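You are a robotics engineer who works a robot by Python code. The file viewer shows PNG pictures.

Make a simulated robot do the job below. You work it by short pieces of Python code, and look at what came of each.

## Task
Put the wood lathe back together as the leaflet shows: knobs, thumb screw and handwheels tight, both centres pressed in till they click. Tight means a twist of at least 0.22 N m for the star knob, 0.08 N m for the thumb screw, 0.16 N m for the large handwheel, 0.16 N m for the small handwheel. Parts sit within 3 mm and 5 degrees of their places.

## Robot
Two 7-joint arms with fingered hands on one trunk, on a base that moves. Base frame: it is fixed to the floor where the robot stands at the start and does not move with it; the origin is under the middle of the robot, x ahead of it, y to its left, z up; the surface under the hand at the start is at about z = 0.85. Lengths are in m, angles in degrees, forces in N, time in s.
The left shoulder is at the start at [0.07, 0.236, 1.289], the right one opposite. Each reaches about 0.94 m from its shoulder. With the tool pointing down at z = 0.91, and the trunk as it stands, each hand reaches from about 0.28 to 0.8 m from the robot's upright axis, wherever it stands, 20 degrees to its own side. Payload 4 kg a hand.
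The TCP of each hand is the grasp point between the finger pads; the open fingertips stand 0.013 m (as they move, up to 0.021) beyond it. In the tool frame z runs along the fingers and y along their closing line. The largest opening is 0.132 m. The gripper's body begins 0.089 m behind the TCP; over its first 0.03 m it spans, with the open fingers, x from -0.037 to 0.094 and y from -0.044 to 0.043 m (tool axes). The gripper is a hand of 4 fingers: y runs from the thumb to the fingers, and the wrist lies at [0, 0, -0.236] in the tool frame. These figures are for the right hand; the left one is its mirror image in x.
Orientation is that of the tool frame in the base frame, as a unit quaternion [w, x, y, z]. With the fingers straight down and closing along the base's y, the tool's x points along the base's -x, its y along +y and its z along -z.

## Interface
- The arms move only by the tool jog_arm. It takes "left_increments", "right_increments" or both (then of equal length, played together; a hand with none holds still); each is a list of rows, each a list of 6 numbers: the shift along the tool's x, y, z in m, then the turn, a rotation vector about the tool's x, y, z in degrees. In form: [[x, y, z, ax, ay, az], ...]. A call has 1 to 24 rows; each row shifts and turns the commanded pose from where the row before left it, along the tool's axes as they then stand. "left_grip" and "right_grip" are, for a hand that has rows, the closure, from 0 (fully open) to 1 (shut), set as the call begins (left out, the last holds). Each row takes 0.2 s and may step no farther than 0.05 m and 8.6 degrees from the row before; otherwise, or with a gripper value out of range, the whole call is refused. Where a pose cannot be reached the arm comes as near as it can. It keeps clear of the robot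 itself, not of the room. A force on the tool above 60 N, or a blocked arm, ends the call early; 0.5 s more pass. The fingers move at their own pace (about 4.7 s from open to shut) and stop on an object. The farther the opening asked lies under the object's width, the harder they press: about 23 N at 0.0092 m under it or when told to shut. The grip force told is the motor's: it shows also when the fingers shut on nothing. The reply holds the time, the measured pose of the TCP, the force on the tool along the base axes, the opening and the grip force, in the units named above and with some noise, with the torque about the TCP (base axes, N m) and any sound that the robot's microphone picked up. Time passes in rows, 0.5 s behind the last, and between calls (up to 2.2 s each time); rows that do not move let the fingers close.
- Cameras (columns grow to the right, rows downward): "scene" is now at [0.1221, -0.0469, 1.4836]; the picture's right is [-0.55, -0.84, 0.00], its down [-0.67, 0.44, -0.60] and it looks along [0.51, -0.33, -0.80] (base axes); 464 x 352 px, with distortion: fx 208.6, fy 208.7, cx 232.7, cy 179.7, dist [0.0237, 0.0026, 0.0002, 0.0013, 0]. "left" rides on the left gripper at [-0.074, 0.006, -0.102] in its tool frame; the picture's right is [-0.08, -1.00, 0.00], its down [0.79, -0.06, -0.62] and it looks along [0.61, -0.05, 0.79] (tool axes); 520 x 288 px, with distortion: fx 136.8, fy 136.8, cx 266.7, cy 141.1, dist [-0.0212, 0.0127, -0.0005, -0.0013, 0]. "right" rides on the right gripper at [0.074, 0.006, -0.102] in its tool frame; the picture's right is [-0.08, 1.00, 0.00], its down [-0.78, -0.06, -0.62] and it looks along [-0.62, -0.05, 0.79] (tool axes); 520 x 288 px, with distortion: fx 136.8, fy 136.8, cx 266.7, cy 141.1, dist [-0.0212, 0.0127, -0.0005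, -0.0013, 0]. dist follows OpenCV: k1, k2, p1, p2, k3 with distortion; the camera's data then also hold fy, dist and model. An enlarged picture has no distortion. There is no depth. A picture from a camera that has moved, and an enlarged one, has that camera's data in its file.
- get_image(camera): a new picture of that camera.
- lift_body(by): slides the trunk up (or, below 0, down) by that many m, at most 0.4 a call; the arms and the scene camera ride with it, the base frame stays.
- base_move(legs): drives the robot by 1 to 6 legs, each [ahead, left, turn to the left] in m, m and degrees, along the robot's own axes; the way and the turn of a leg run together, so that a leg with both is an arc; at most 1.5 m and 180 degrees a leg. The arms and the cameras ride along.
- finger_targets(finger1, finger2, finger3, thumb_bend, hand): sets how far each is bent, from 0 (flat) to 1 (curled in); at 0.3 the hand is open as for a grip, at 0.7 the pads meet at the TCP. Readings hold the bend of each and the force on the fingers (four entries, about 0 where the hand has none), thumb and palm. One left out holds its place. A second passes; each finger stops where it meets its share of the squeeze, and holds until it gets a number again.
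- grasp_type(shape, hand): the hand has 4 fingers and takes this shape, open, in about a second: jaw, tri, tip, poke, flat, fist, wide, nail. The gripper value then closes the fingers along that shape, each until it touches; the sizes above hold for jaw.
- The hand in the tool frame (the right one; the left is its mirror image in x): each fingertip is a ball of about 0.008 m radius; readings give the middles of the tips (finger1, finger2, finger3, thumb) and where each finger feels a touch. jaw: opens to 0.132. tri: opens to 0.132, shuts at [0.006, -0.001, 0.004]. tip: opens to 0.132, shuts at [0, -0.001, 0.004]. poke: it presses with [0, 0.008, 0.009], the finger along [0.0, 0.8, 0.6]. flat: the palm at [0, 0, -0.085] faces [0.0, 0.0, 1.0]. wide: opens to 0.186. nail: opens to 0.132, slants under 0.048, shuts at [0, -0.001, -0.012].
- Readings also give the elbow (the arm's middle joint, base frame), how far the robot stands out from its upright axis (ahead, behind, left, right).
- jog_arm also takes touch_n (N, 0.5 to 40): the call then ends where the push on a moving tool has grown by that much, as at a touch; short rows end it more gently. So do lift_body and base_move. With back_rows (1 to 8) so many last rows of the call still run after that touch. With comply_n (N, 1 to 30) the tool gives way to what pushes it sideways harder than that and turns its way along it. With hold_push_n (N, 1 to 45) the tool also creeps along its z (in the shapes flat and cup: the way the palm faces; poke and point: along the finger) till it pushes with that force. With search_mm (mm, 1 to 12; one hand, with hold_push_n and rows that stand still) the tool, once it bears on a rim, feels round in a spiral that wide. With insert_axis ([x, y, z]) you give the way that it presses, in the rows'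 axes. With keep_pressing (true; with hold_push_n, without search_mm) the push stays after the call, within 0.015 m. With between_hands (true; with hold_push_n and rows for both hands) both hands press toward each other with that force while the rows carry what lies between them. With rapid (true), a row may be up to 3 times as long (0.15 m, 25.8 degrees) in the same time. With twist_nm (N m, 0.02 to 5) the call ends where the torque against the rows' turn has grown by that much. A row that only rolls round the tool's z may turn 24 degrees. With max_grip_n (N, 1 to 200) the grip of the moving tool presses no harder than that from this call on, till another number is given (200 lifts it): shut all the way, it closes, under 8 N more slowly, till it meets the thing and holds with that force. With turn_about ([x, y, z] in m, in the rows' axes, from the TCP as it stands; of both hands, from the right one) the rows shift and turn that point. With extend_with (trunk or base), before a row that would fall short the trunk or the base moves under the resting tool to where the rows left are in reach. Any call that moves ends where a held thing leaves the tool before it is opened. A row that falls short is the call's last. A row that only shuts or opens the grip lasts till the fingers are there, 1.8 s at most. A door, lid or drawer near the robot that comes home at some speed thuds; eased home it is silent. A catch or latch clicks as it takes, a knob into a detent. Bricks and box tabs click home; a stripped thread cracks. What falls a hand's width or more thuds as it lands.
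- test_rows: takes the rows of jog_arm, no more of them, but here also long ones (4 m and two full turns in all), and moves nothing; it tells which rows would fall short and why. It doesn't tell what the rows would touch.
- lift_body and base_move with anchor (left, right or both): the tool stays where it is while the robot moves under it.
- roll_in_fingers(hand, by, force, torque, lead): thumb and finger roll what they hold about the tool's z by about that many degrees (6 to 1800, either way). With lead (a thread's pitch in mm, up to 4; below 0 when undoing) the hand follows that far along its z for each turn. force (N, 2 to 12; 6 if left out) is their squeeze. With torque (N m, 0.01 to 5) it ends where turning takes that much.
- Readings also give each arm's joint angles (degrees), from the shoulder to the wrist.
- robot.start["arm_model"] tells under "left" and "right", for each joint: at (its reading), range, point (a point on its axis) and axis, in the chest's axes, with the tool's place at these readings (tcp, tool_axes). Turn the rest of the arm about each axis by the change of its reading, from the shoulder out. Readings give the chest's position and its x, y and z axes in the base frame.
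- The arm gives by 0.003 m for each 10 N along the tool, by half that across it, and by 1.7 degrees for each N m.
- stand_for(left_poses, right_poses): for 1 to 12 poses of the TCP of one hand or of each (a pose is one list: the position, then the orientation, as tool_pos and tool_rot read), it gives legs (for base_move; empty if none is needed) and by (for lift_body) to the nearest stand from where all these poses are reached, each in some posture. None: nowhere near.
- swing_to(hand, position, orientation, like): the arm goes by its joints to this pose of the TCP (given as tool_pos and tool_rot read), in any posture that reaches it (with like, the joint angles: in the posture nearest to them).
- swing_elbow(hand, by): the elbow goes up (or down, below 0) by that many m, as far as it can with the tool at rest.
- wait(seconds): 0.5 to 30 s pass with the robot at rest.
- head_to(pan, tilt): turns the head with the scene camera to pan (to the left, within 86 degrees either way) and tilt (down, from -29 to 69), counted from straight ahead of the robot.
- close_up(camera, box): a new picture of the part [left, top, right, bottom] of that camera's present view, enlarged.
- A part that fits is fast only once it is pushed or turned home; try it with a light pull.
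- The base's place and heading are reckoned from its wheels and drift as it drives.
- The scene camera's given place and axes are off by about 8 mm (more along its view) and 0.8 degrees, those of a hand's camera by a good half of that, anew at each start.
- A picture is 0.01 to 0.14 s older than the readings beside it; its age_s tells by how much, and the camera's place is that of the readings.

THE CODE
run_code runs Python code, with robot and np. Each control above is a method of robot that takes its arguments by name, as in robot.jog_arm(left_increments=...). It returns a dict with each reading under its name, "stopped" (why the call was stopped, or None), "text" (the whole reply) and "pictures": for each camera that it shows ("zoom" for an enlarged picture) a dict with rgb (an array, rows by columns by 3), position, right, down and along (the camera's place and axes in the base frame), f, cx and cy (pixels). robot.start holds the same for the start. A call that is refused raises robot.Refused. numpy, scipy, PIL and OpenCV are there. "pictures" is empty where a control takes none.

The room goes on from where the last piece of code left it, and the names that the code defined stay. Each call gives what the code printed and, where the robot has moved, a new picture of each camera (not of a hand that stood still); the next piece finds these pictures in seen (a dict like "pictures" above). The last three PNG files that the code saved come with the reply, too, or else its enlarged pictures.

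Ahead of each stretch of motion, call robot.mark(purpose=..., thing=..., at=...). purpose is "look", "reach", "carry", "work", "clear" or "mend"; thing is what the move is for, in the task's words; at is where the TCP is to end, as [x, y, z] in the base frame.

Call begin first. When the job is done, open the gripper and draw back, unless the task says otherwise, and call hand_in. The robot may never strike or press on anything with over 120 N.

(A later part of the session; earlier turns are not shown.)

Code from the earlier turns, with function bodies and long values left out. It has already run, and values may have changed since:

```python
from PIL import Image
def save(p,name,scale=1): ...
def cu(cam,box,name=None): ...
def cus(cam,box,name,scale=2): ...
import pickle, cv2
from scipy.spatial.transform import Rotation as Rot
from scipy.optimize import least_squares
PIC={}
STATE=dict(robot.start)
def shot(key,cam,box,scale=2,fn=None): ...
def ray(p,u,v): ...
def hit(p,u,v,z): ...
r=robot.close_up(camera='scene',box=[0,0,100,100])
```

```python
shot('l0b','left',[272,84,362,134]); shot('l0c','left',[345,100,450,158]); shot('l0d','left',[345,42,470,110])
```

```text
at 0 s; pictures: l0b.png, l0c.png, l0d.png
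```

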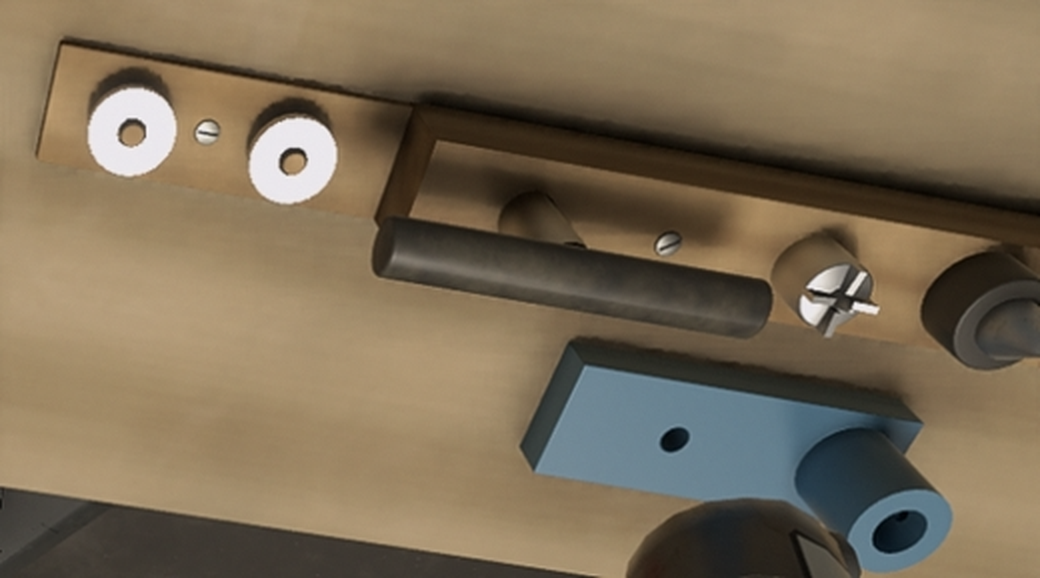

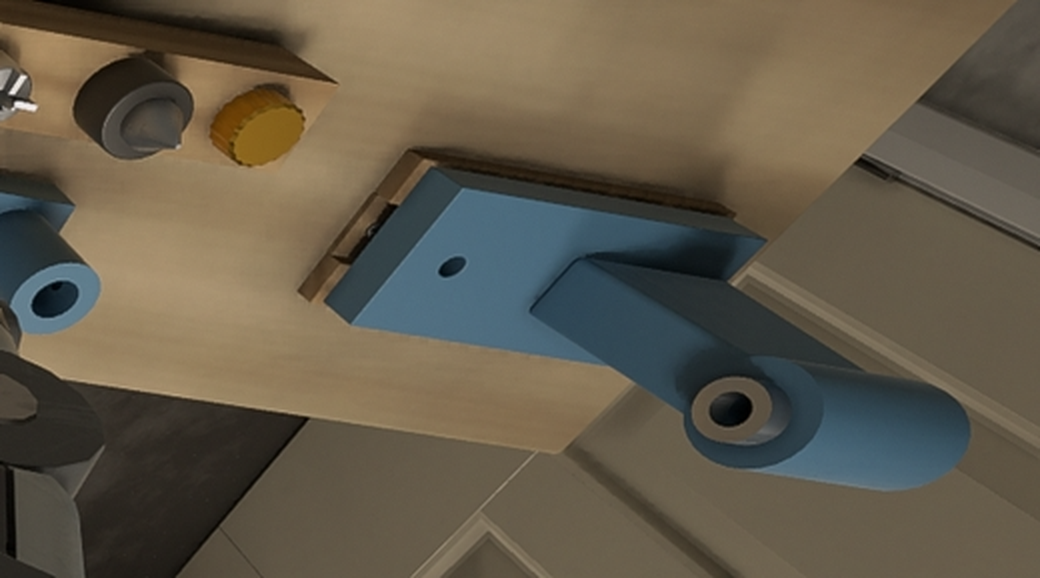

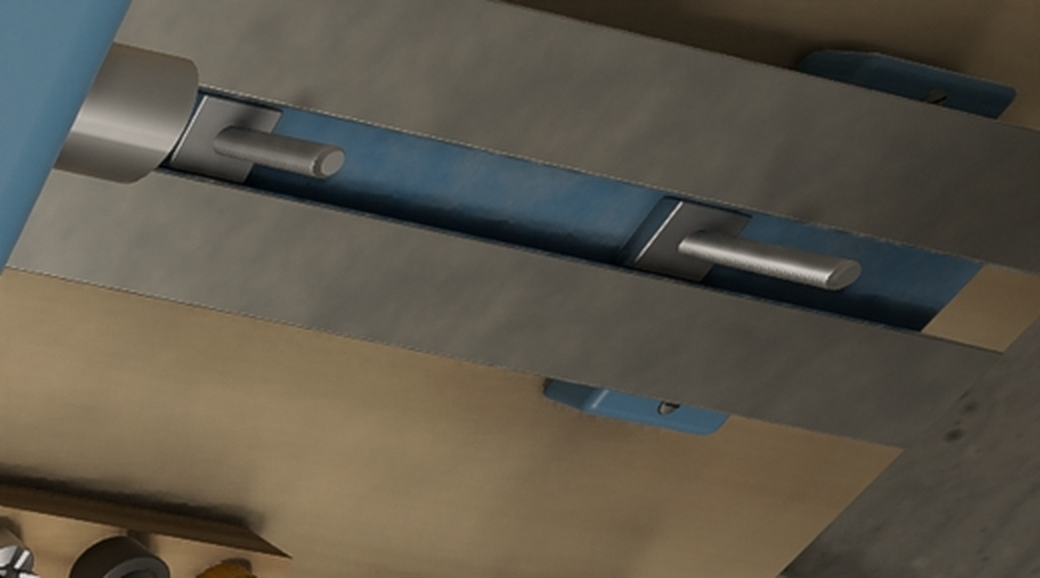

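```python
OBS={}
def ob(name,*a):
    L=OBS.setdefault(name,[])
    for i in range(0,len(a),3):
        L[:]=[o for o in L if o[0]!=a[i]]
        L.append((a[i],a[i+1],a[i+2]))
ob('stud2','s0e',612,242,'r0c',598,469,'r0e',252,162,'l0d',845,273)
ob('stud1','s0e',190,406,'r0e',803,176,'l0d',331,161)
ob('footR','s0e',819,415,'s0c',51,178,'r0c',275,125)
ob('footL','s0a',40,229,'r0b',720,454,'s0f',801,231)
ob('rs1','s0a',660,260,'s0b',57,376,'r0d',955,289,'l0b',668,243)
ob('rs0','s0a',226,510,'l0b',207,132)
ob('livetip','s0b',365,166,'r0d',543,267,'l0c',179,147)
ob('thumbtop','s0b',490,151,'r0d',240,260,'l0c',270,136)
ob('bedFR','s0e',921,281,'s0c',169,26,'r0c',76,202,'l0d',904,449)
ob('bedFRi','s0e',868,228,'r0c',92,352,'l0d',1003,352)
ob('bedBRi','s0e',830,191,'r0c',105,447)
ob('bedBR','s0e',779,143,'r0c',117,571)
ob('bhole','s0b',308,536,'l0b',675,439)
ob('bsock','s0b',516,377,'l0b',899,531,'l0c',55,298)
ob('bA','s0b',146,540,'l0b',585,365); ob('bB','s0b',220,663,'l0b',534,470)
ob('thole','s0c',317,490,'s0b',894,140,'l0c',452,266)
ob('tA','s0c',197,444,'l0c',462,188); ob('tB','s0c',334,595,'l0c',352,324)
ob('tquill','s0c',525,268,'l0c',731,409)
ob('peg1','s0a',137,528,'l0b',132,133); ob('peg2','s0a',302,451,'l0b',293,162)
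ob('bigw','s0e',171,195,'r0e',395,463); ob('knob2','s0e',385,117,'r0e',177,455)
ob('rackRF','s0b',586,189,'r0d',114,142); ob('rackRB','s0b',516,105,'r0d',86,372,'l0c',338,83)
CAL={c:np.zeros(6) for c in('scene','left','right')}
def campose(p,cal=None):
    cal=(cal or CAL)[p['cam']]
    R=np.array([p['right'],p['down'],p['along']]).T
    U,_,Vt=np.linalg.svd(R); R=U@Vt
    return np.array(p['position'])+R@cal[:3], R@Rot.from_rotvec(cal[3:]).as_matrix()
def ray(p,u,v,cal=None):
    if isinstance(p,str): p=PIC[p]
    o,R=campose(p,cal); d=R@np.array([(u-p['cx'])/p['f'],(v-p['cy'])/p['f'],1]); return o,d/np.linalg.norm(d)
def proj(p,X,cal=None):
    if isinstance(p,str): p=PIC[p]
    o,R=campose(p,cal); c=(np.asarray(X)-o)@R
    return np.stack([c[...,0]/c[...,2]*p['f']+p['cx'],c[...,1]/c[...,2]*p['f']+p['cy']],-1)
def hit(p,u,v,z,ax=2):
    o,d=ray(p,u,v); return o+d*(z-o[ax])/d[ax]
def trirays(rs):
    A=np.zeros((3,3));b=np.zeros(3)
    for o,d in rs:
        M=np.eye(3)-np.outer(d,d);A+=M;b+=M@o
    X=np.linalg.solve(A,b)
    return X,[np.linalg.norm(np.cross(X-o,d)) for o,d in rs]
def tri(L,cal=None): return trirays([ray(k,u,v,cal) for k,u,v in L])
for n,L in OBS.items():
    X,e=tri(L); print(n,X,np.round(np.array(e)*1000,1))
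def bundle(extra=None,verbose=True):
    names=[n for n in OBS if len({(PIC[k]['cam'],tuple(np.round(PIC[k]['position'],2))) for k,_,_ in OBS[n]})>1]
    cams=['scene','left','right']
    x0=np.concatenate([CAL[c] for c in cams]+[tri(OBS[n])[0] for n in names])
    def res(x):
        cal={c:x[6*i:6*i+6] for i,c in enumerate(cams)}; P={n:x[18+3*i:21+3*i] for i,n in enumerate(names)}
        r=[]
        for c in cams:
            s=1 if c=='scene' else .55
            r+=list(cal[c][:3]/(np.array([.0045,.0045,.007])*s))+list(cal[c][3:]/(np.radians(.5)*s))
        cp={}
        for n in names:
            for k,u,v in OBS[n]:
                p=PIC[k]
                if k not in cp: cp[k]=campose(p,cal)
                o,R=cp[k]; d=R@np.array([(u-p['cx'])/p['f'],(v-p['cy'])/p['f'],1]); d/=np.linalg.norm(d)
                w=P[n]-o; D=np.linalg.norm(w)
                r+=list(np.cross(w,d)/np.hypot(.0003,D*.0008))
        if extra: r+=list(extra(P,cal))
        return np.array(r)
    s=least_squares(res,x0,loss='soft_l1',f_scale=2,x_scale=.001)
    for i,c in enumerate(cams): CAL[c]=s.x[6*i:6*i+6]
    P={n:s.x[18+3*i:21+3*i] for i,n in enumerate(names)}
    if verbose:
        for c in cams: print(c,CAL[c][:3]*1000,np.degrees(CAL[c][3:]))
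        for n in names: print(n,P[n],np.round([1000*np.linalg.norm(np.cross(P[n]-o,d)) for o,d in [ray(*q) for q in OBS[n]]],1))
    return P
P=bundle()
```

```text
stud2 [ 0.5185 -0.481   0.956 ] [5.9 4.7 4.2 5.5]
stud1 [ 0.5326 -0.3098  0.9582] [7.2 7.3 5.7]
footR [ 0.4591 -0.5546  0.8748] [2.3 2.6 4.8]
footL [ 0.4977 -0.125   0.8831] [4.4 8.9 4.5]
rs1 [ 0.3876 -0.2623  0.8875] [4.9 4.8 6.4 6.4]
rs0 [ 0.3993 -0.1261  0.8567] [6.1 6.1]
livetip [ 0.3788 -0.3586  0.9242] [5.1 4.3 3.9]
thumbtop [ 0.374  -0.408   0.8987] [4.2 3.6 3.2]
bedFR [ 0.4613 -0.5942  0.9204] [1.7 2.  5.2 3.7]
bedFRi [ 0.4949 -0.5979  0.92  ] [3.1 5.2 3.8]
bedBRi [ 0.5195 -0.6011  0.9212] [3.9 3.9]
bedBR [ 0.5528 -0.6056  0.9198] [4.4 4.4]
bhole [ 0.3132 -0.2978  0.8684] [4.5 4.5]
bsock [ 0.3067 -0.3576  0.9066] [5.2 2.7 2.5]
bA [ 0.3371 -0.2596  0.8672] [5. 5.]
bB [ 0.2974 -0.2549  0.8679] [4.7 4.7]
thole [ 0.3164 -0.5287  0.8782] [1.9 1.6 3.5]
tA [ 0.3486 -0.5112  0.8765] [2.8 2.8]
tB [ 0.2873 -0.5043  0.8782] [2.3 2.3]
tquill [ 0.3122 -0.5703  0.9583] [1.6 1.6]
peg1 [ 0.4019 -0.1016  0.8705] [6.2 6.2]
peg2 [ 0.3969 -0.1504  0.8699] [5.9 5.9]
bigw [ 0.701  -0.4154  0.8794] [6.9 6.9]
knob2 [ 0.6878 -0.5162  0.8822] [5.7 5.7]
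rackRF [ 0.3545 -0.4323  0.8874] [3.4 3.4]
rackRB [ 0.3892 -0.4349  0.8834] [4.8 4.4 4.1]
scene [ -6.2296  -1.126  -13.597 ] [-0.057  -0.1293 -0.192 ]
left [ 2.605   0.5963 -4.6714] [0.2839 0.0032 0.1151]
right [ 0.6068 -3.2711  4.0156] [ 0.2138  0.0305 -0.5077]
stud2 [ 0.5188 -0.4808  0.9573] [0.4 0.3 0.4 0.2]
stud1 [ 0.5348 -0.3097  0.9574] [0.4 0.1 0.2]
footR [ 0.4608 -0.5524  0.8764] [0.3 0.4 0. ]
footL [ 0.5025 -0.1175  0.8736] [0.1 0.1 0.2]
rs1 [ 0.3897 -0.2615  0.8838] [0.2 0.1 0.1 0.1]
rs0 [ 0.4026 -0.1233  0.8559] [0. 0.]
livetip [ 0.3803 -0.3601  0.9233] [0.2 0.1 0. ]
thumbtop [ 0.3755 -0.4095  0.8985] [0.6 0.3 0.5]
bedFR [ 0.4634 -0.5919  0.9247] [0.6 0.6 0.2 0.3]
bedFRi [ 0.4964 -0.5957  0.9244] [0.1 0.  0. ]
bedBRi [ 0.5189 -0.5973  0.9254] [0.2 0. ]
bedBR [ 0.5523 -0.6017  0.9234] [0.1 0. ]
bhole [ 0.3161 -0.2973  0.8678] [0. 0.]
bsock [ 0.3099 -0.3586  0.9075] [0.2 0.2 0.1]
bA [ 0.3402 -0.2585  0.8668] [0.1 0.1]
bB [ 0.2998 -0.2541  0.8666] [0.2 0.1]
thole [ 0.3193 -0.5292  0.8787] [0.1 0.2 0. ]
tA [ 0.3522 -0.5115  0.8783] [0.1 0. ]
tB [ 0.2901 -0.5058  0.8785] [0.5 0.4]
tquill [ 0.3154 -0.5715  0.9604] [0.1 0.1]
peg1 [ 0.4051 -0.0985  0.8696] [0. 0.]
peg2 [ 0.4003 -0.1478  0.8698] [0. 0.]
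bigw [ 0.707  -0.4126  0.8728] [0.5 0.2]
knob2 [ 0.6919 -0.5143  0.8779] [0.6 0.2]
rackRF [ 0.3554 -0.4326  0.8844] [0.2 0.1]
rackRB [ 0.391  -0.436   0.8836] [0.4 0.1 0.3]
at 0 s; pictures: none, as the robot has not moved
```

```python
th=np.radians(5.45)
U=np.array([np.sin(th),np.cos(th),0]); W=np.array([np.cos(th),-np.sin(th),0]); Z=np.array([0,0,1.])
O=P['stud1']*[1,1,0]
def toL(X): X=np.asarray(X)-O; return np.array([X@W,X@U,X[2]])
def fromL(w,u,z): return O+w*W+u*U+z*Z
def hitp(p,u,v,X0,n):
    o,d=ray(p,u,v); return o+d*((X0-o)@n)/(d@n)
for n in P: print(n,toL(P[n]))
print('spindle nose',toL(hitp('s0d',655,238,O,W)),'outboard stud end',toL(hitp('s0d',84,445,O,W)),'collar',toL(hitp('s0d',137,428,O,W)))
print('wall foot',toL(hit('r0a',90,432,.85)),toL(hit('r0a',640,442,.85)))
print('table corner',toL(hit('s0c',868,575,.85)),hit('s0c',868,575,.85))
print('knob1',toL(hit('s0f',222,305,.878)),'yellow',toL(hit('r0e',800,470,.87)))
shot('x1','scene',[330,0,464,240],scale=2); shot('x2','left',[130,90,520,288]); shot('x3','right',[0,0,260,200])
```

```text
stud2 [ 0.0004 -0.1719  0.9573]
stud1 [0.     0.     0.9574]
footR [-0.0506 -0.2487  0.8764]
footL [-0.0504  0.1882  0.8736]
rs1 [-0.149   0.0342  0.8838]
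rs0 [-0.1493  0.1729  0.8559]
livetip [-0.149  -0.0649  0.9233]
thumbtop [-0.1491 -0.1145  0.8985]
bedFR [-0.0442 -0.2877  0.9247]
bedFRi [-0.0111 -0.2884  0.9244]
bedBRi [ 0.0116 -0.2878  0.9254]
bedBR [ 0.0452 -0.2891  0.9234]
bhole [-0.2189 -0.0084  0.8678]
bsock [-0.2192 -0.07    0.9075]
bA [-0.1986  0.0325  0.8668]
bB [-0.2392  0.033   0.8666]
thole [-0.1936 -0.239   0.8787]
tA [-0.1626 -0.2182  0.8783]
tB [-0.225  -0.2185  0.8785]
tquill [-0.1935 -0.2815  0.9604]
peg1 [-0.1491  0.1979  0.8696]
peg2 [-0.1492  0.1484  0.8698]
bigw [ 0.1812 -0.0861  0.8728]
knob2 [ 0.1759 -0.1888  0.8779]
rackRF [-0.1669 -0.1394  0.8844]
rackRB [-0.1312 -0.1394  0.8836]
spindle nose [-0.      0.0942  1.0232] outboard stud end [-0.      0.2491  1.0235] collar [-0.      0.2358  1.0227]
wall foot [ 0.2551 -0.3915  0.85  ] [0.2533 0.1042 0.85  ]
table corner [-0.2866 -0.3915  0.85  ] [ 0.2123 -0.6721  0.85  ]
knob1 [0.013  0.3813 0.878 ] yellow [0.1825 0.1075 0.87  ]
at 0 s; pictures: x1.png, x2.png, x3.png
```

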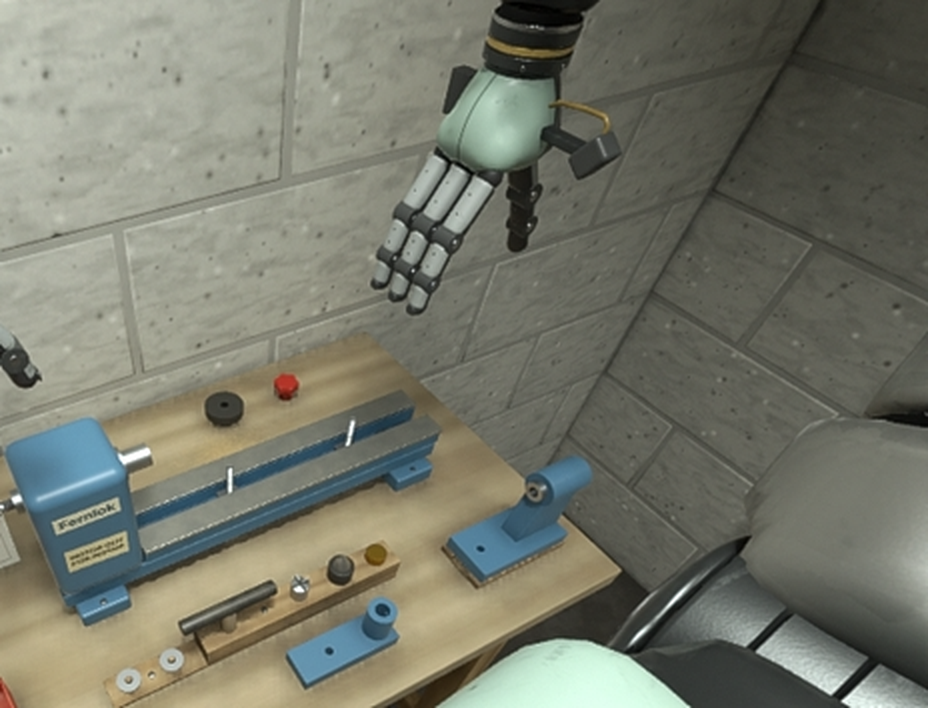

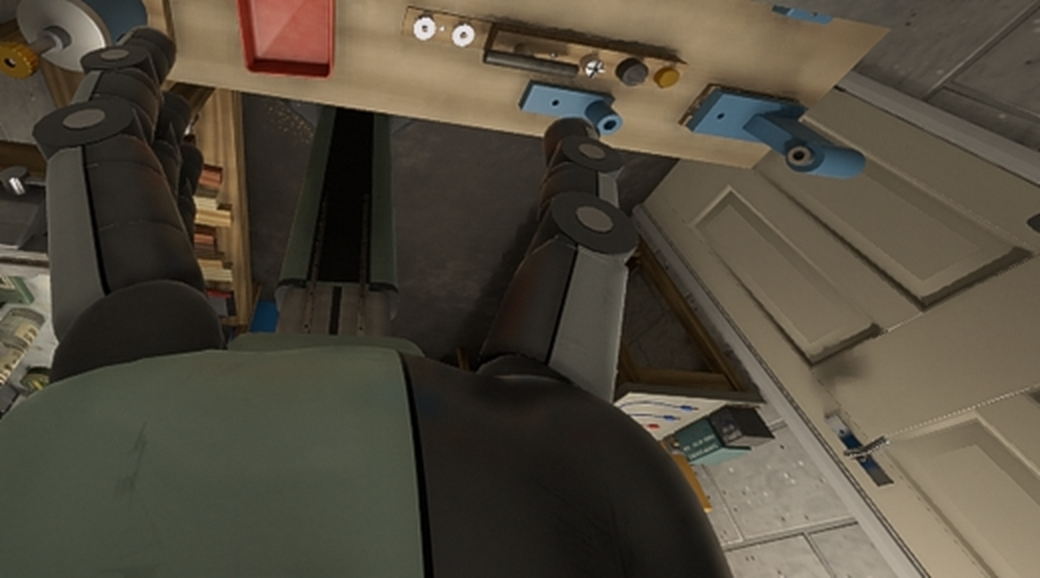

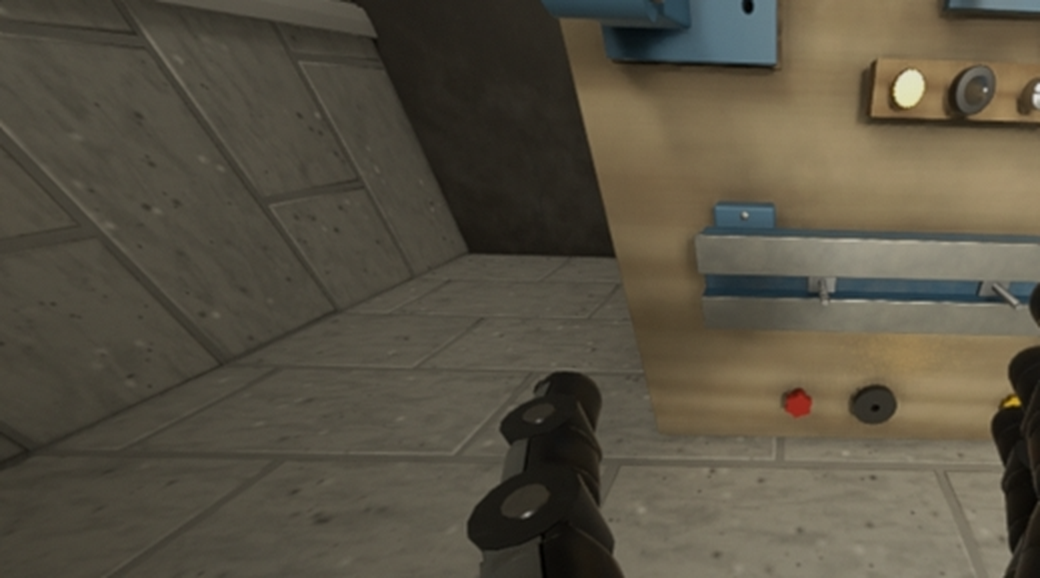

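```python
print('room corner',toL(hit('x3',468,253,0)),toL(hit('x3',378,55,0)),toL(hit('x3',610,257,0)),toL(hit('x2',632,208,0)))
print('robot in L',toL([0,0,0]))
AM=robot.start['arm_model']
def q2R(q): return Rot.from_quat([q[1],q[2],q[3],q[0]]).as_matrix()
def R2q(R): q=Rot.from_matrix(R).as_quat(); return [float(q[3]),float(q[0]),float(q[1]),float(q[2])]
def rotm(ax,deg): ax=np.asarray(ax,float); return cv2.Rodrigues(ax/np.linalg.norm(ax)*np.radians(deg))[0]
def fk(h,q,chest=None):
    m=AM[h]; R=np.eye(3); t=np.zeros(3); pts=[]; axs=[]
    for i in range(7):
        p=np.array(m['point'][i]); pts.append(R@p+t); axs.append(R@np.array(m['axis'][i]))
        Ri=rotm(m['axis'][i],q[i]-m['at'][i]); t=t+R@(p-Ri@p); R=R@Ri
    pos=R@np.array(m['tcp'])+t; Rt=R@np.array(m['tool_axes']).T; pts=np.array(pts); axs=np.array(axs)
    if chest is None: chest=(np.array(STATE['chest position']),np.array(STATE['chest axes']).T)
    c,Rc=chest
    return c+Rc@pos,Rc@Rt,c+pts@Rc.T,axs@Rc.T
for h in('left','right'):
    p,R,pts,_=fk(h,STATE[h+'_joint angles']); print(h,p,R.T.round(3).tolist()); print(pts)
    print('zero',fk(h,[0]*7)[:3])
def frame(z,y):
    z=np.asarray(z,float);z=z/np.linalg.norm(z);y=np.asarray(y,float);y=y-z*(y@z);y/=np.linalg.norm(y)
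    return np.array([np.cross(y,z),y,z]).T
def ik(h,pos,R,q0,chest=None,iters=60,center=0.0):
    lo,hi=np.array(AM[h]['range']).T; q=np.clip(np.array(q0,float),lo,hi); mid=(lo+hi)/2; half=(hi-lo)/2
    for it in range(iters):
        p,Rt,pts,axs=fk(h,q,chest)
        e=np.r_[pos-p,.3*cv2.Rodrigues(R@Rt.T)[0].ravel()]
        if np.linalg.norm(e)<2e-4 and (not center or it>iters-15): break
        J=np.vstack([np.cross(axs,p-pts).T,.3*axs.T])
        for _ in range(2):
            Ji=J.T@np.linalg.inv(J@J.T+1e-4*np.eye(6)); dq=np.degrees(Ji@e)
            if center and it<iters-15:
                g=-((q-mid)/half)**5; dq+=(np.eye(7)-Ji@J)@g*center
            bl=((q<=lo)&(dq<0))|((q>=hi)&(dq>0))
            if not bl.any(): break
            J[:,bl]=0
        dq*=min(1,20/max(1e-9,np.abs(dq).max())); q=np.clip(q+dq,lo,hi)
    return q,np.linalg.norm(e),np.minimum(q-lo,hi-q)
```

```text
room corner [ 0.2652 -1.234   0.    ] [-0.2058 -1.2276  0.    ] [ 0.2658 -0.7842  0.    ] [-1.1268 -1.2045  0.    ]
robot in L [-0.5618  0.2575  0.    ]
left [ 0.4809 -0.0294  1.2235] [[-1.0, 0.0, -0.002], [0.0, 1.0, -0.0], [0.002, -0.0, -1.0]]
[[ 0.07    0.1626  1.2894]
 [ 0.07    0.2358  1.2894]
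 [ 0.1363  0.2393  1.3697]
 [ 0.3016  0.2188  1.5497]
 [ 0.4198 -0.0339  1.5094]
 [ 0.4805 -0.0294  1.4598]
 [ 0.4806 -0.0294  1.4048]]
zero (array([0.0699, 0.2357, 0.347 ]), array([[-0.0002,  1.    ,  0.0001],
       [ 1.    ,  0.0002, -0.0001],
       [-0.0001,  0.0001, -1.    ]]), array([[0.07  , 0.1626, 1.2894],
       [0.07  , 0.2358, 1.2894],
       [0.0699, 0.2358, 1.1852],
       [0.1013, 0.2358, 0.942 ],
       [0.07  , 0.2357, 0.6618],
       [0.07  , 0.2357, 0.5833],
       [0.0699, 0.2357, 0.5283]]))
right [ 0.448  -0.5021  1.1941] [[-1.0, -0.0, -0.001], [-0.0, 1.0, -0.0], [0.001, -0.0, -1.0]]
[[ 0.07   -0.1619  1.2894]
 [ 0.07   -0.2352  1.2894]
 [ 0.0847 -0.3081  1.3623]
 [ 0.1501 -0.4761  1.5285]
 [ 0.4282 -0.4526  1.4881]
 [ 0.4477 -0.502   1.4305]
 [ 0.4478 -0.502   1.3755]]
zero (array([ 0.0701, -0.2351,  0.347 ]), array([[ 0.0001,  1.    ,  0.0001],
       [ 1.    , -0.0001,  0.0001],
       [ 0.0001,  0.0001, -1.    ]]), array([[ 0.07  , -0.1619,  1.2894],
       [ 0.07  , -0.2352,  1.2894],
       [ 0.07  , -0.2352,  1.1852],
       [ 0.1015, -0.2351,  0.942 ],
       [ 0.0701, -0.2351,  0.6618],
       [ 0.0701, -0.2351,  0.5834],
       [ 0.0701, -0.2351,  0.5284]]))
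at 0 s; pictures: none, as the robot has not moved
```

```python
shot('x1','scene',[90,190,340,352]); shot('x2','left',[190,100,340,215])
def chest_at(w,u,head=0,z=1.289):
    return fromL(w,u,z), rotm(Z,-5.45+head)
rng=np.random.default_rng(0)
def sols(h,pos,R,chest=None,n=12,center=8):
    lo,hi=np.array(AM[h]['range']).T; out=[]
    for i in range(n):
        q,e,m=ik(h,pos,R,rng.uniform(lo,hi),chest,center=center)
        if e<5e-4 and not any(np.abs(q-o[0]).max()<20 for o in out): out.append((q,m.min()))
    return sorted(out,key=lambda o:-o[1])
ch=chest_at(-.56,0)
c30,s30=np.cos(np.radians(40)),np.sin(np.radians(40))
tests=[('right','banjo pick',(-.219,-.07,.895),frame(-Z,U)),('right','banjo place',(-.0615,0,.97),frame(-Z,W)),
('right','tail pick',(-.1935,-.32,.955),frame(-Z,W)),('right','tail place',(0,-.255,1.02),frame(-Z,W)),
('right','knob2',(.176,-.189,.875),frame(-Z,U)),
('right','thumb',(-.12,0,.965),frame(W,-U)),('left','thumb',(-.12,0,.965),frame(W,U)),
('right','spur',(0,.07,1.023),frame(U*c30-Z*s30,W)),('left','live',(0,-.2,1.023),frame(-U*c30-Z*s30,W)),
('left','big',(0,.26,1.023),frame(-U,W)),('right','small',(0,-.3,1.023),frame(U,W))]
for h,n,p,R in tests:
    print(h,n)
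    for q,m in sols(h,fromL(*p),R,ch)[:3]: print('   ',q.round(0),round(m),toL(fk(h,q,ch)[2][3]))
```

```text
right banjo pick
    [  98.   19. -116.  127.  -66.   -8.  105.] 17 [-0.1577 -0.3195  1.3242]
right banjo place
    [  99.   10. -103.   92.  -78.    8.  172.] 0 [-0.1496 -0.2646  1.3363]
right tail pick
    [-43. 125.  24. 134. -56.   3. 154.] 10 [-0.332 -0.511  1.425]
    [ 104.   70. -111.  133.  -81.   -2.  151.] 3 [-0.35   -0.55    1.3142]
    [129. -20. 142. 134.  40.   5. 171.] 1 [-0.2193 -0.1321  1.4797]
right tail place
    [ 112.   39. -117.   94.  -76.   16.  143.] 8 [-0.2215 -0.4284  1.3865]
    [-57. 147.  45.  96. -62.  24. 148.] 0 [-0.2275 -0.4048  1.4356]
right knob2
    [ 59.  -2.  -1.  31. -16. -90. -72.] 21 [-0.1789 -0.2223  1.1404]
    [  61.   -6.   -3.   28.   23.  -89. -107.] 17 [-0.1771 -0.1974  1.1484]
right thumb
    [-25.   1. -51. 115.  46.   8.  71.] 24 [-0.622  -0.2135  0.9661]
left thumb
    [-19.   4. -58. 114.  55.   6.  74.] 27 [-0.5907  0.2362  0.954 ]
right spur
    [ 65.  27. -62.  89. -64.   7. 143.] 20 [-0.1957 -0.3684  1.1696]
left live
    [ 108.    3. -134.   84.    5.   20. -167.] 5 [-0.1562  0.2349  1.3763]
left big
    [ 62.  54. -78.  60. -55.  81. 107.] 29 [-0.2902  0.5018  1.1867]
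    [  58.   50.  -99.   52.   72.   84. -147.] 12 [-0.2856  0.4829  1.1543]
right small
    [ 67.  55. -91.  55. -45.  91. 112.] 24 [-0.2873 -0.5011  1.2048]
    [  49.   49.  -78.   46.   64.   98. -148.] 17 [-0.2989 -0.4759  1.1327]
at 0 s; pictures: x1.png, x2.png
```

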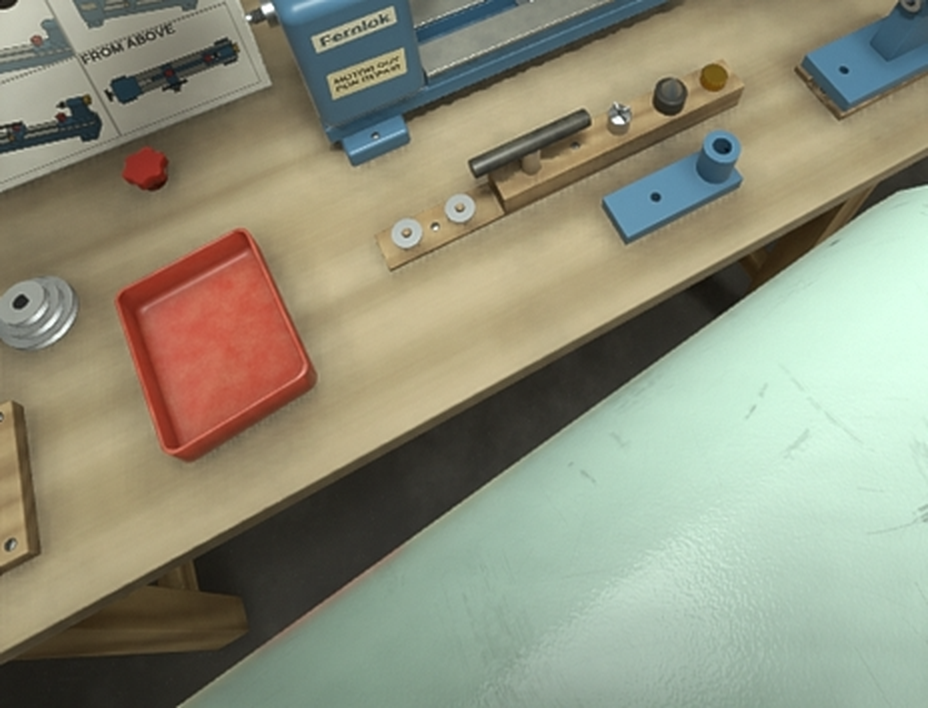

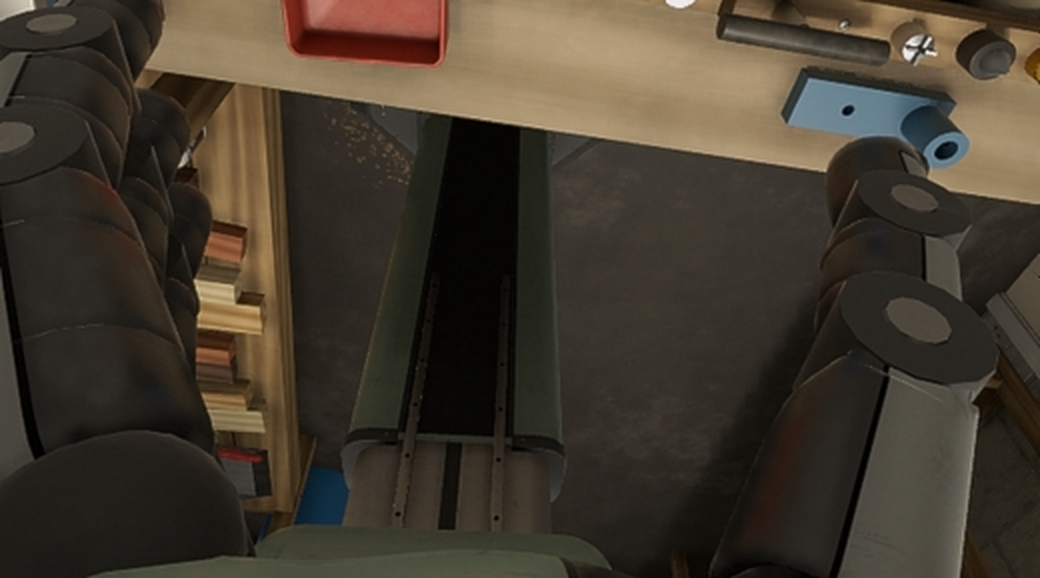

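```python
for uv in[(243,598),(247,632),(232,648)]: print(toL(hit('x1',*uv,0)))
for uv in[(865,195),(755,290),(750,265),(820,215)]:
    print([toL(hitp('x1',*uv,fromL(0,u,0),U)).round(2) for u in(-.2,-.25,-.3)])
print('table left',toL(hit(dict(robot.start['pictures']['scene'],cam='scene'),22,340,.85)))
def pose(p,R): return [float(a) for a in p]+R2q(R)
import time
t=time.time()
print(robot.stand_for(right_poses=[pose(fromL(*p),R) for h,n,p,R in tests if h=='right'],left_poses=[pose(fromL(*p),R) for h,n,p,R in tests if h=='left']))
print(time.time()-t)
shot('x1','scene',[270,205,340,265]); shot('x2','left',[90,0,300,130])
```

```text
[-0.1916  0.6071  0.    ]
[-0.2364  0.613   0.    ]
[-0.2451  0.6383  0.    ]
[array([-0.29, -0.2 ,  0.83]), array([-0.28, -0.25,  0.75]), array([-0.26, -0.3 ,  0.67])]
[array([-0.25, -0.2 ,  0.48]), array([-0.23, -0.25,  0.36]), array([-0.21, -0.3 ,  0.24])]
[array([-0.23, -0.2 ,  0.51]), array([-0.21, -0.25,  0.4 ]), array([-0.18, -0.3 ,  0.28])]
[array([-0.27, -0.2 ,  0.74]), array([-0.25, -0.25,  0.65]), array([-0.23, -0.3 ,  0.56])]
table left [-0.2054  0.6916  0.85  ]
{'stopped': None, 'text': 'legs: None\nby: None', 'legs': None, 'by': None, 'pictures': {}}
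0.6286685466766357
at 0 s; pictures: scene, x1.png, x2.png
```

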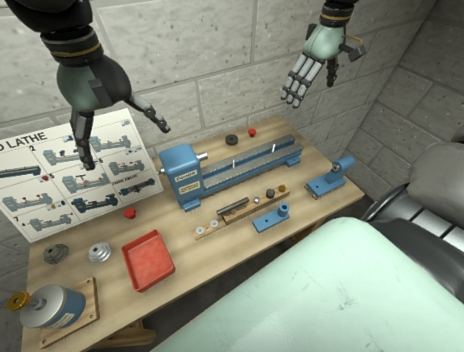

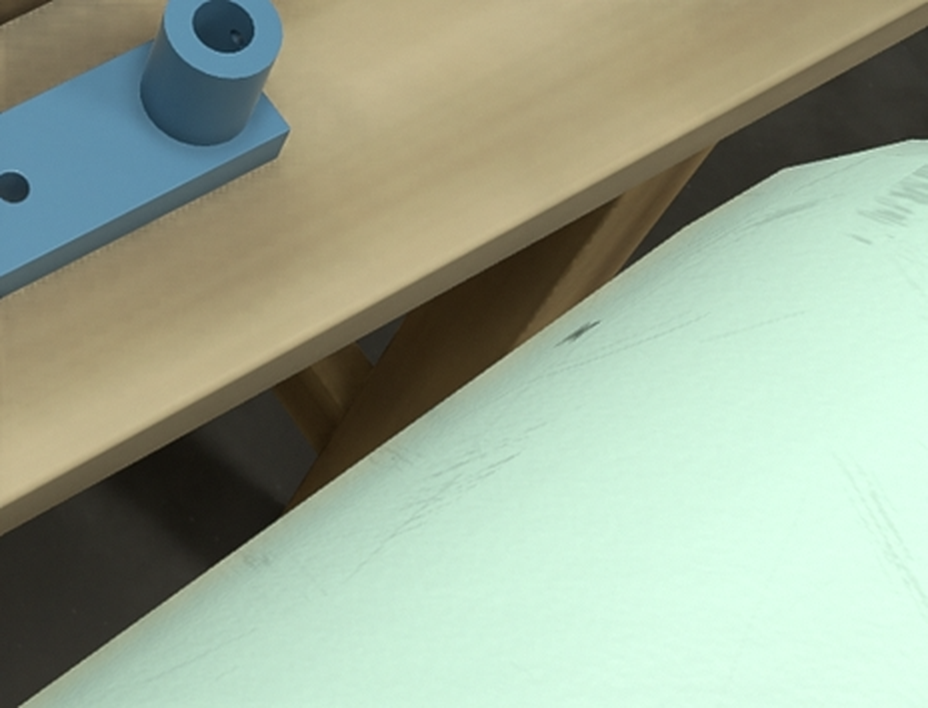

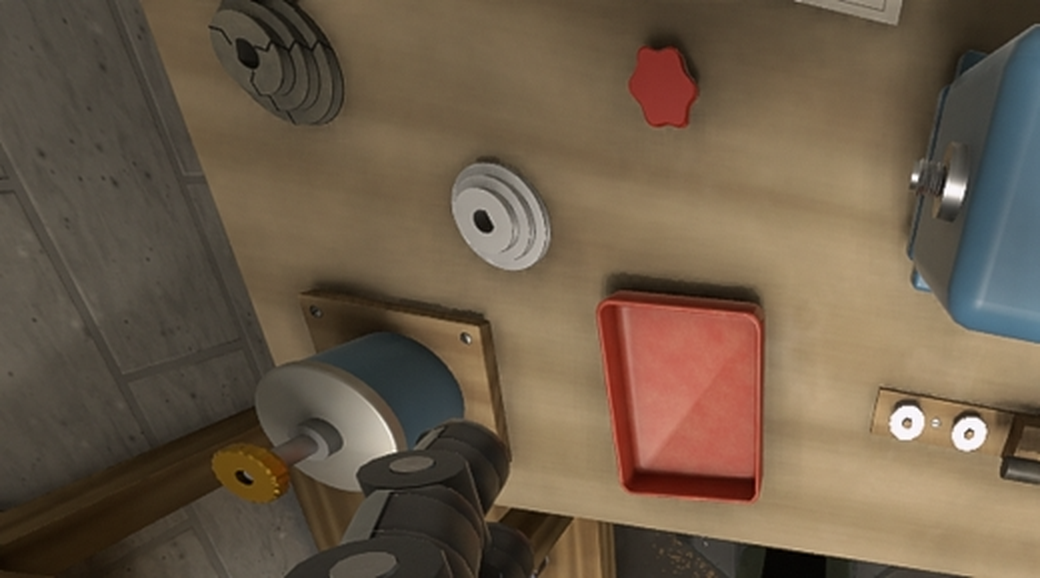

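```python
I3=np.eye(3)
ZERO={h:fk(h,[0]*7,(np.zeros(3),np.array(robot.start['chest axes']).T)) for h in('left','right')}
for h in ZERO: print(ZERO[h][3].round(2).tolist())
def rv(ax,ang): return Rot.from_rotvec(np.outer(np.atleast_1d(ang),ax)).as_matrix()
def aik(h,pos,R,chest,n=72):
    c,Rc=chest; p0,R0,pts,axs=ZERO[h]; axs=np.round(axs)
    p=Rc.T@(pos-c); Rt=Rc.T@R; wr=p-Rt[:,2]*.2363; S=pts[1]; d=wr-S; D=np.linalg.norm(d)
    q4s=np.radians(np.linspace(11.6,144,400)); ws=(pts[3]-S)+rv(axs[3],q4s)@(pts[5]-pts[3]); Ds=np.linalg.norm(ws,axis=1)
    if D>Ds[0] or D<Ds[-1]: return np.zeros((0,7)),np.zeros(0),np.zeros((0,3))
    q4=np.interp(-D,-Ds,q4s); R4=rv(axs[3],q4)[0]; w0=pts[3]-S+R4@(pts[5]-pts[3])
    ax=np.cross(w0,d); Ra=rv(ax/np.linalg.norm(ax),np.arctan2(np.linalg.norm(ax),w0@d))[0]
    Rs=rv(d/D,np.linspace(-np.pi,np.pi,n,endpoint=False))@Ra
    Rw=np.transpose(Rs@R4,(0,2,1))@Rt@R0.T
    seq=''.join('XYZ'[np.argmax(np.abs(a))] for a in axs); sg=axs.sum(1)
    e1=Rot.from_matrix(Rs).as_euler(seq[:3],degrees=True); e2=Rot.from_matrix(Rw).as_euler(seq[4:],degrees=True)
    Q=[]
    for a in(e1,e1*[1,-1,1]+180):
        for b in(e2,e2*[1,-1,1]+[180,0,180]):
            Q.append(np.c_[a*sg[:3],np.full(n,np.degrees(q4)),b*sg[4:]])
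    Q=(np.vstack(Q)+180)%360-180; el=np.tile(S+Rs@(pts[3]-S),(4,1))
    lo,hi=np.array(AM[h]['range']).T; M=np.minimum(Q-lo,hi-Q); M[:,3]=np.minimum(M[:,3],Q[:,3]-15); m=M.min(1)
    s=1 if h=='left' else -1
    ok=(m>0)&(el[:,1]*s>.12); i=np.argsort(-m[ok])
    return Q[ok][i],m[ok][i],el[ok][i]
import warnings; warnings.filterwarnings('ignore')
D_=lambda y:frame(-Z,y)
T=[('right','bPick',(-.219,-.07,.895),D_(U)),('right','bPlace',(-.0615,0,.97),D_(W)),
('right','bPick-',(-.219,-.07,.895),D_(-U)),('right','bPlace-',(-.0615,0,.97),D_(-W)),
('right','tPick',(-.1935,-.32,.955),D_(W)),('right','tPlace',(0,-.255,1.06),D_(W)),
('right','k2',(.176,-.189,.875),D_(U)),('right','st2',(0,-.172,.97),D_(W)),('left','k1',(.013,.381,.875),D_(-W)),('left','st1',(0,0,.97),D_(-U)),
('left','wash',(-.149,.198,.87),D_(-W)),('right','wash',(-.149,.148,.87),D_(-W)),('left','rest',(-.149,.07,.92),D_(-W)),
('right','thP',(-.149,-.1145,.9),D_(W)),('right','thumb',(-.12,0,.965),frame(W,-U)),
('right','spur',(0,.07,1.023),frame(U*c30-Z*s30,W)),('left','live',(0,-.2,1.023),frame(-U*c30-Z*s30,W)),
('left','bigP',(.181,-.086,.87),D_(-U)),('left','big',(0,.26,1.023),frame(-U,W)),('right','smP',(.18,.11,.87),D_(U)),('right','small',(0,-.3,1.023),frame(U,W))]
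print(' '*22,' '.join('%6s'%(t[0][0]+t[1])[:6] for t in T))
for st in [(-.562,.2575,5.45,1.289)]+[(w,u,0,z) for w in(-.6,-.54,-.48,-.44) for u in(0,.08) for z in(1.15,1.289,1.44)]:
    ch=chest_at(*st); row=[]
    for h,n,p,R in T:
        q,m,e=aik(h,fromL(*p),R,ch); row.append('%6s'%(int(m[0]) if len(m) else '-'))
    print('%-22s'%str(st)[:22],' '.join(row))
```

```text
[[0.0, -1.0, 0.0], [1.0, -0.0, 0.0], [-0.0, 0.0, 1.0], [0.0, -1.0, 0.0], [1.0, 0.0, 0.0], [0.0, -1.0, 0.0], [-0.0, 0.0, 1.0]]
[[0.0, -1.0, 0.0], [-1.0, 0.0, -0.0], [0.0, 0.0, -1.0], [-0.0, -1.0, -0.0], [-1.0, 0.0, -0.0], [-0.0, -1.0, -0.0], [0.0, 0.0, -1.0]]
                       rbPick rbPlac rbPick rbPlac rtPick rtPlac    rk2   rst2    lk1   lst1  lwash  rwash  lrest   rthP rthumb  rspur  llive  lbigP   lbig   rsmP rsmall
(-0.562, 0.2575, 5.45,      6     26      6     24     34     56      -     48     23      -     23     20      8     20     12     39      -      -     45     23      -
(-0.6, 0, 0, 1.15)         13     31     13     21     13     46      -     40     37     27     17     18     22     23     12     20     19      -     38      -     33
(-0.6, 0, 0, 1.289)        20     30     20     23     15     44      -     37     39     26     21     17     23     28     29     30     30      -     30      -     33
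(-0.6, 0, 0, 1.44)         34     25     34     24     28     38      -     30     32     25     30     17     26     32     31     40     28      -      -      -      -
(-0.6, 0.08, 0, 1.15)       8     38      8     17     18     51      -     46     32     19     19     25     23     20      3     24     20      -     38      -     33
(-0.6, 0.08, 0, 1.289)     15     36     15     21     20     47      -     42     33     19     22     25     23     25     22     32     22      -     43      -      -
(-0.6, 0.08, 0, 1.44)      32     29     32     25     33     42      -     34     31     17     28     26     26     33     37     42     13      -     12      -      -
(-0.54, 0, 0, 1.15)         4     33      4     23      3     42     31     39     36     31      9     19     15     12      7     17     16      -     37      -     35
(-0.54, 0, 0, 1.289)       11     33     11     22      5     37     23     40     38     30     17     17     20     18     25     27     26      -     38      -     32
(-0.54, 0, 0, 1.44)        29     28     29     24     19     41      -     35     32     24     31     18     24     34     31     40     34      -     26      -     12
(-0.54, 0.08, 0, 1.15)      -     31      -     20      9     44     36     38     30     22     12     26     24      8      -     22     18      -     37      4     39
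(-0.54, 0.08, 0, 1.289      5     32      5     22     11     40     28     39     32     22     20     25     23     15     18     29     25      -     45      -     35
(-0.54, 0.08, 0, 1.44)     24     35     24     25     24     43      -     35     32     22     29     26     25     31     38     42     22      -     37      -      -
(-0.48, 0, 0, 1.15)         -     27      -     24      -     30     36     26     33     33      -     17      6      2      4     18     17     12     38      9     39
(-0.48, 0, 0, 1.289)        3     28      3     23      -     25     30     27     37     33      8     17     11      8     23     24     23      8     42      -     34
(-0.48, 0, 0, 1.44)        22     32     22     24     11     30     29     37     34     28     28     18     25     26     30     39     37      -     33      -     33
(-0.48, 0.08, 0, 1.15)      -     20      -     20      0     32     41     26     27     24      2     23     15      -      -     22     20      -     36     19     39
(-0.48, 0.08, 0, 1.289      -     21      -     21      2     27     34     27     30     25     11     24     19      5     15     27     24      -     48     19     39
(-0.48, 0.08, 0, 1.44)     17     32     17     24     17     32     29     38     32     24     29     24     26     23     35     42     27      -     45      -     11
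(-0.44, 0, 0, 1.15)         -     21      -     21      -     22     38     19     25     31      -     18      0      -      3     19     18     17     37     14     40
(-0.44, 0, 0, 1.289)        -     22      -     22      -     17     34     20     32     32      2     20      5      3     22     23     21     16     44     13     36
(-0.44, 0, 0, 1.44)        19     33     19     24      7     22     30     31     35     30     23     17     22     21     31     37     39      -     36      -     32
(-0.44, 0.08, 0, 1.15)      -     13      -     13      -     25     43     18     21     25      -     18     10      -      -     18     21      -     29     23     39
(-0.44, 0.08, 0, 1.289      -     14      -     14      -     20     36     19     28     26      6     26     14      -     14     21     22      -     41     23     38
(-0.44, 0.08, 0, 1.44)     14     26     14     22     12     25     31     30     32     24     26     25     29     18     31     34     29      -     48     14     28
at 0 s; pictures: none, as the robot has not moved
```

```python
_TAB={}
def aik(h,pos,R,chest=None):
    if chest is None: chest=(np.array(STATE['chest position']),np.array(STATE['chest axes']).T)
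    c,Rc=chest; p0,R0,pts,axs=ZERO[h]; axs=np.round(axs); R0=np.round(R0); S=pts[1]
    p=Rc.T@(pos-c); Rt=Rc.T@R; wr=p-Rt[:,2]*.2363; d=S-wr; D=np.linalg.norm(d)
    E=(np.zeros((0,7)),np.zeros(0),np.zeros((0,3)))
    if h not in _TAB:
        q4s=np.radians(np.linspace(12,144,265)); q5s=np.radians(np.linspace(-84,84,169))
        a=np.transpose(rv(axs[3],q4s),(0,2,1))@(S-pts[3])+pts[3]-pts[4]
        b=np.einsum('kji,nj->kni',rv(axs[4],q5s),a)+pts[4]-pts[5]
        _TAB[h]=(q4s,q5s,np.linalg.norm(b,axis=2))
    q4s,q5s,DD=_TAB[h]
    ok=(DD[:,0]>D)&(DD[:,-1]<D)
    if not ok.any(): return E
    q5=q5s[ok]; q4=np.array([np.interp(-D,-r,q4s) for r in DD[ok]])
    R4=rv(axs[3],q4); R5=rv(axs[4],q5); tr=lambda M:np.transpose(M,(0,2,1))
    b=np.einsum('kji,kj->ki',R5,tr(R4)@(S-pts[3])+pts[3]-pts[4])+pts[4]-pts[5]
    Rall=Rt@R0.T; s=Rall.T@d
    rho2=s[0]**2+s[1]**2-b[:,1]**2; ok=rho2>=0
    if not ok.any(): return E
    q4,q5,R4,R5,b,rho2=q4[ok],q5[ok],R4[ok],R5[ok],b[ok],rho2[ok]; sg=axs.sum(1); Q=[];EL=[]
    for sx in(1,-1):
        mx=sx*np.sqrt(rho2)
        a7=np.arctan2(b[:,1],mx)-np.arctan2(s[1],s[0]); a6=np.arctan2(b[:,0],b[:,2])-np.arctan2(mx,s[2])
        Rs=Rall@tr(R4@R5@rv([0,1,0],a6)@rv([0,0,1],a7))
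        e1=Rot.from_matrix(Rs).as_euler('YXZ',degrees=True)
        for a in(e1,e1*[1,-1,1]+180):
            Q.append(np.c_[a*sg[:3],np.degrees(np.c_[q4,q5,a6*sg[5],a7*sg[6]])]); EL.append(S+Rs@(pts[3]-S))
    Q=(np.vstack(Q)+180)%360-180; el=np.vstack(EL)
    lo,hi=np.array(AM[h]['range']).T; M=np.minimum(Q-lo,hi-Q); M[:,3]=np.minimum(M[:,3],Q[:,3]-12); m=M.min(1)
    ok=(m>0)&(el[:,1]*(1 if h=='left' else -1)>.08); i=np.argsort(-m[ok])
    return Q[ok][i],m[ok][i],el[ok][i]
ch=chest_at(-.56,0); q,m,e=aik('right',fromL(-.219,-.07,.895),D_(U),ch); print(q[0],m[0],toL(fk('right',q[0],ch)[0]))
def table(T,sts):
    print(' '*22,' '.join('%6s'%(t[0][0]+t[1])[:6] for t in T))
    for st in sts:
        ch=chest_at(*st); row=[]
        for h,n,p,R in T:
            q,m,e=aik(h,fromL(*p),R,ch); row.append('%6s'%(int(m[0]) if len(m) else '-'))
        print('%-22s'%str(st)[:22],' '.join(row))
table(T,[(-.562,.2575,5.45,1.289)]+[(w,u,0,z) for w in(-.6,-.54,-.48,-.44) for u in(0,.08) for z in(1.15,1.289,1.44)])
```

```text
[  97.832    19.1794 -115.6916  127.4557  -67.       -7.7289  105.0208] 16.544342820557404 [-0.2178 -0.0707  0.8962]
                       rbPick rbPlac rbPick rbPlac rtPick rtPlac    rk2   rst2    lk1   lst1  lwash  rwash  lrest   rthP rthumb  rspur  llive  lbigP   lbig   rsmP rsmall
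(-0.562, 0.2575, 5.45,      8     16      8     16     31     18      -     16     23      -     15     23      -     22     14     36      -      -     44     22      -
(-0.6, 0, 0, 1.15)         16      6     16     23     16      8      -     16     15     18     20     10     25      -     14     19     19      -     35      -     27
(-0.6, 0, 0, 1.289)        22      7     22     24     17     15      -     20     21     20     22      8     24      3     27     28     28      -     29      -     21
(-0.6, 0, 0, 1.44)         25     14     25     24     25     21      -     24     30     18     29      6     26     16     25     39     25      -      -      -      -
(-0.6, 0.08, 0, 1.15)      10      9     10     21     19     13      -     13     16      4     23     21     28      6      5     21     16      -     36      -     13
(-0.6, 0.08, 0, 1.289)     17      9     17     23     23     12      -     19     22      7     24     19     26     10     25     30     17      -     42      -      -
(-0.6, 0.08, 0, 1.44)      26     17     26     25     25     20      -     24     32      4     28     18     25     23     33     41      9      -     15      -      -
(-0.54, 0, 0, 1.15)         6      8      6     26      4     10      6     14     13     23     11     11     18      5      9     12     15      -     38      -     34
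(-0.54, 0, 0, 1.289)       13      6     13     25      7     16     22     15     21     24     20      9     22      1     28     24     23      -     36      -     28
(-0.54, 0, 0, 1.44)        24      7     24     25     22     21      -     22     31     23     29      9     25     12     25     38     32      -     23      -     13
(-0.54, 0.08, 0, 1.15)      -      1      -     23     11      9      5     14     16     13     15     21     26      -      -     15     19      -     34      2     19
(-0.54, 0.08, 0, 1.289      7      1      7     24     13     12     22     19     22     14     23     19     26      3     20     26     21      -     46      -     14
(-0.54, 0.08, 0, 1.44)     25     10     25     25     25     20      -     25     30     12     27     19     25     19     33     39     19      -     36      -      -
(-0.48, 0, 0, 1.15)         -     14      -     29      -     11     17      8     18     26      -     10      8      3      6      7     17      -     36      -     38
(-0.48, 0, 0, 1.289)        5     12      5     27      -     15     21      8     20     25     10      8     13      8     25     19     19      -     41      -     33
(-0.48, 0, 0, 1.44)        22      6     22     25     14     19     25     17     31     25     28     13     24     13     25     36     35      -     30      -     23
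(-0.48, 0.08, 0, 1.15)      -      6      -     22      1      8     15     14     15     18      4     21     17      -      -      8     21      -     32      5     23
(-0.48, 0.08, 0, 1.289      -      5      -     23      4     16     21     17     21     17     14     18     22      -     17     22     21      -     46      7     19
(-0.48, 0.08, 0, 1.44)     20      3     20     24     19     19     29     24     30     16     26     19     24     15     33     38     24      -     43      -      4
(-0.44, 0, 0, 1.15)         -     19      -     23      -     11     18      2     21     28      -      8      1      -      5      7     19      1     36      -     38
(-0.44, 0, 0, 1.289)        0     16      0     24      -     12     22      3     19     26      3      6      7      4     25     16     15      2     43      0     36
(-0.44, 0, 0, 1.44)        20      9     20     25      9     16     28     13     32     25     26     15     22     15     25     36     35      -     34      -     27
(-0.44, 0.08, 0, 1.15)      -     10      -     15      -     10     16     12     16     20      -     19     12      -      -      3     22      -     31     14     24
(-0.44, 0.08, 0, 1.289      -      9      -     16      -     18     22     13     21     18      8     16     17      -     17     19     18      -     43     11     22
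(-0.44, 0.08, 0, 1.44)     16      3     16     24     15     17     31     22     30     17     25     18     22     16     31     37     26      -     47      7     12
at 0 s; pictures: none, as the robot has not moved
```

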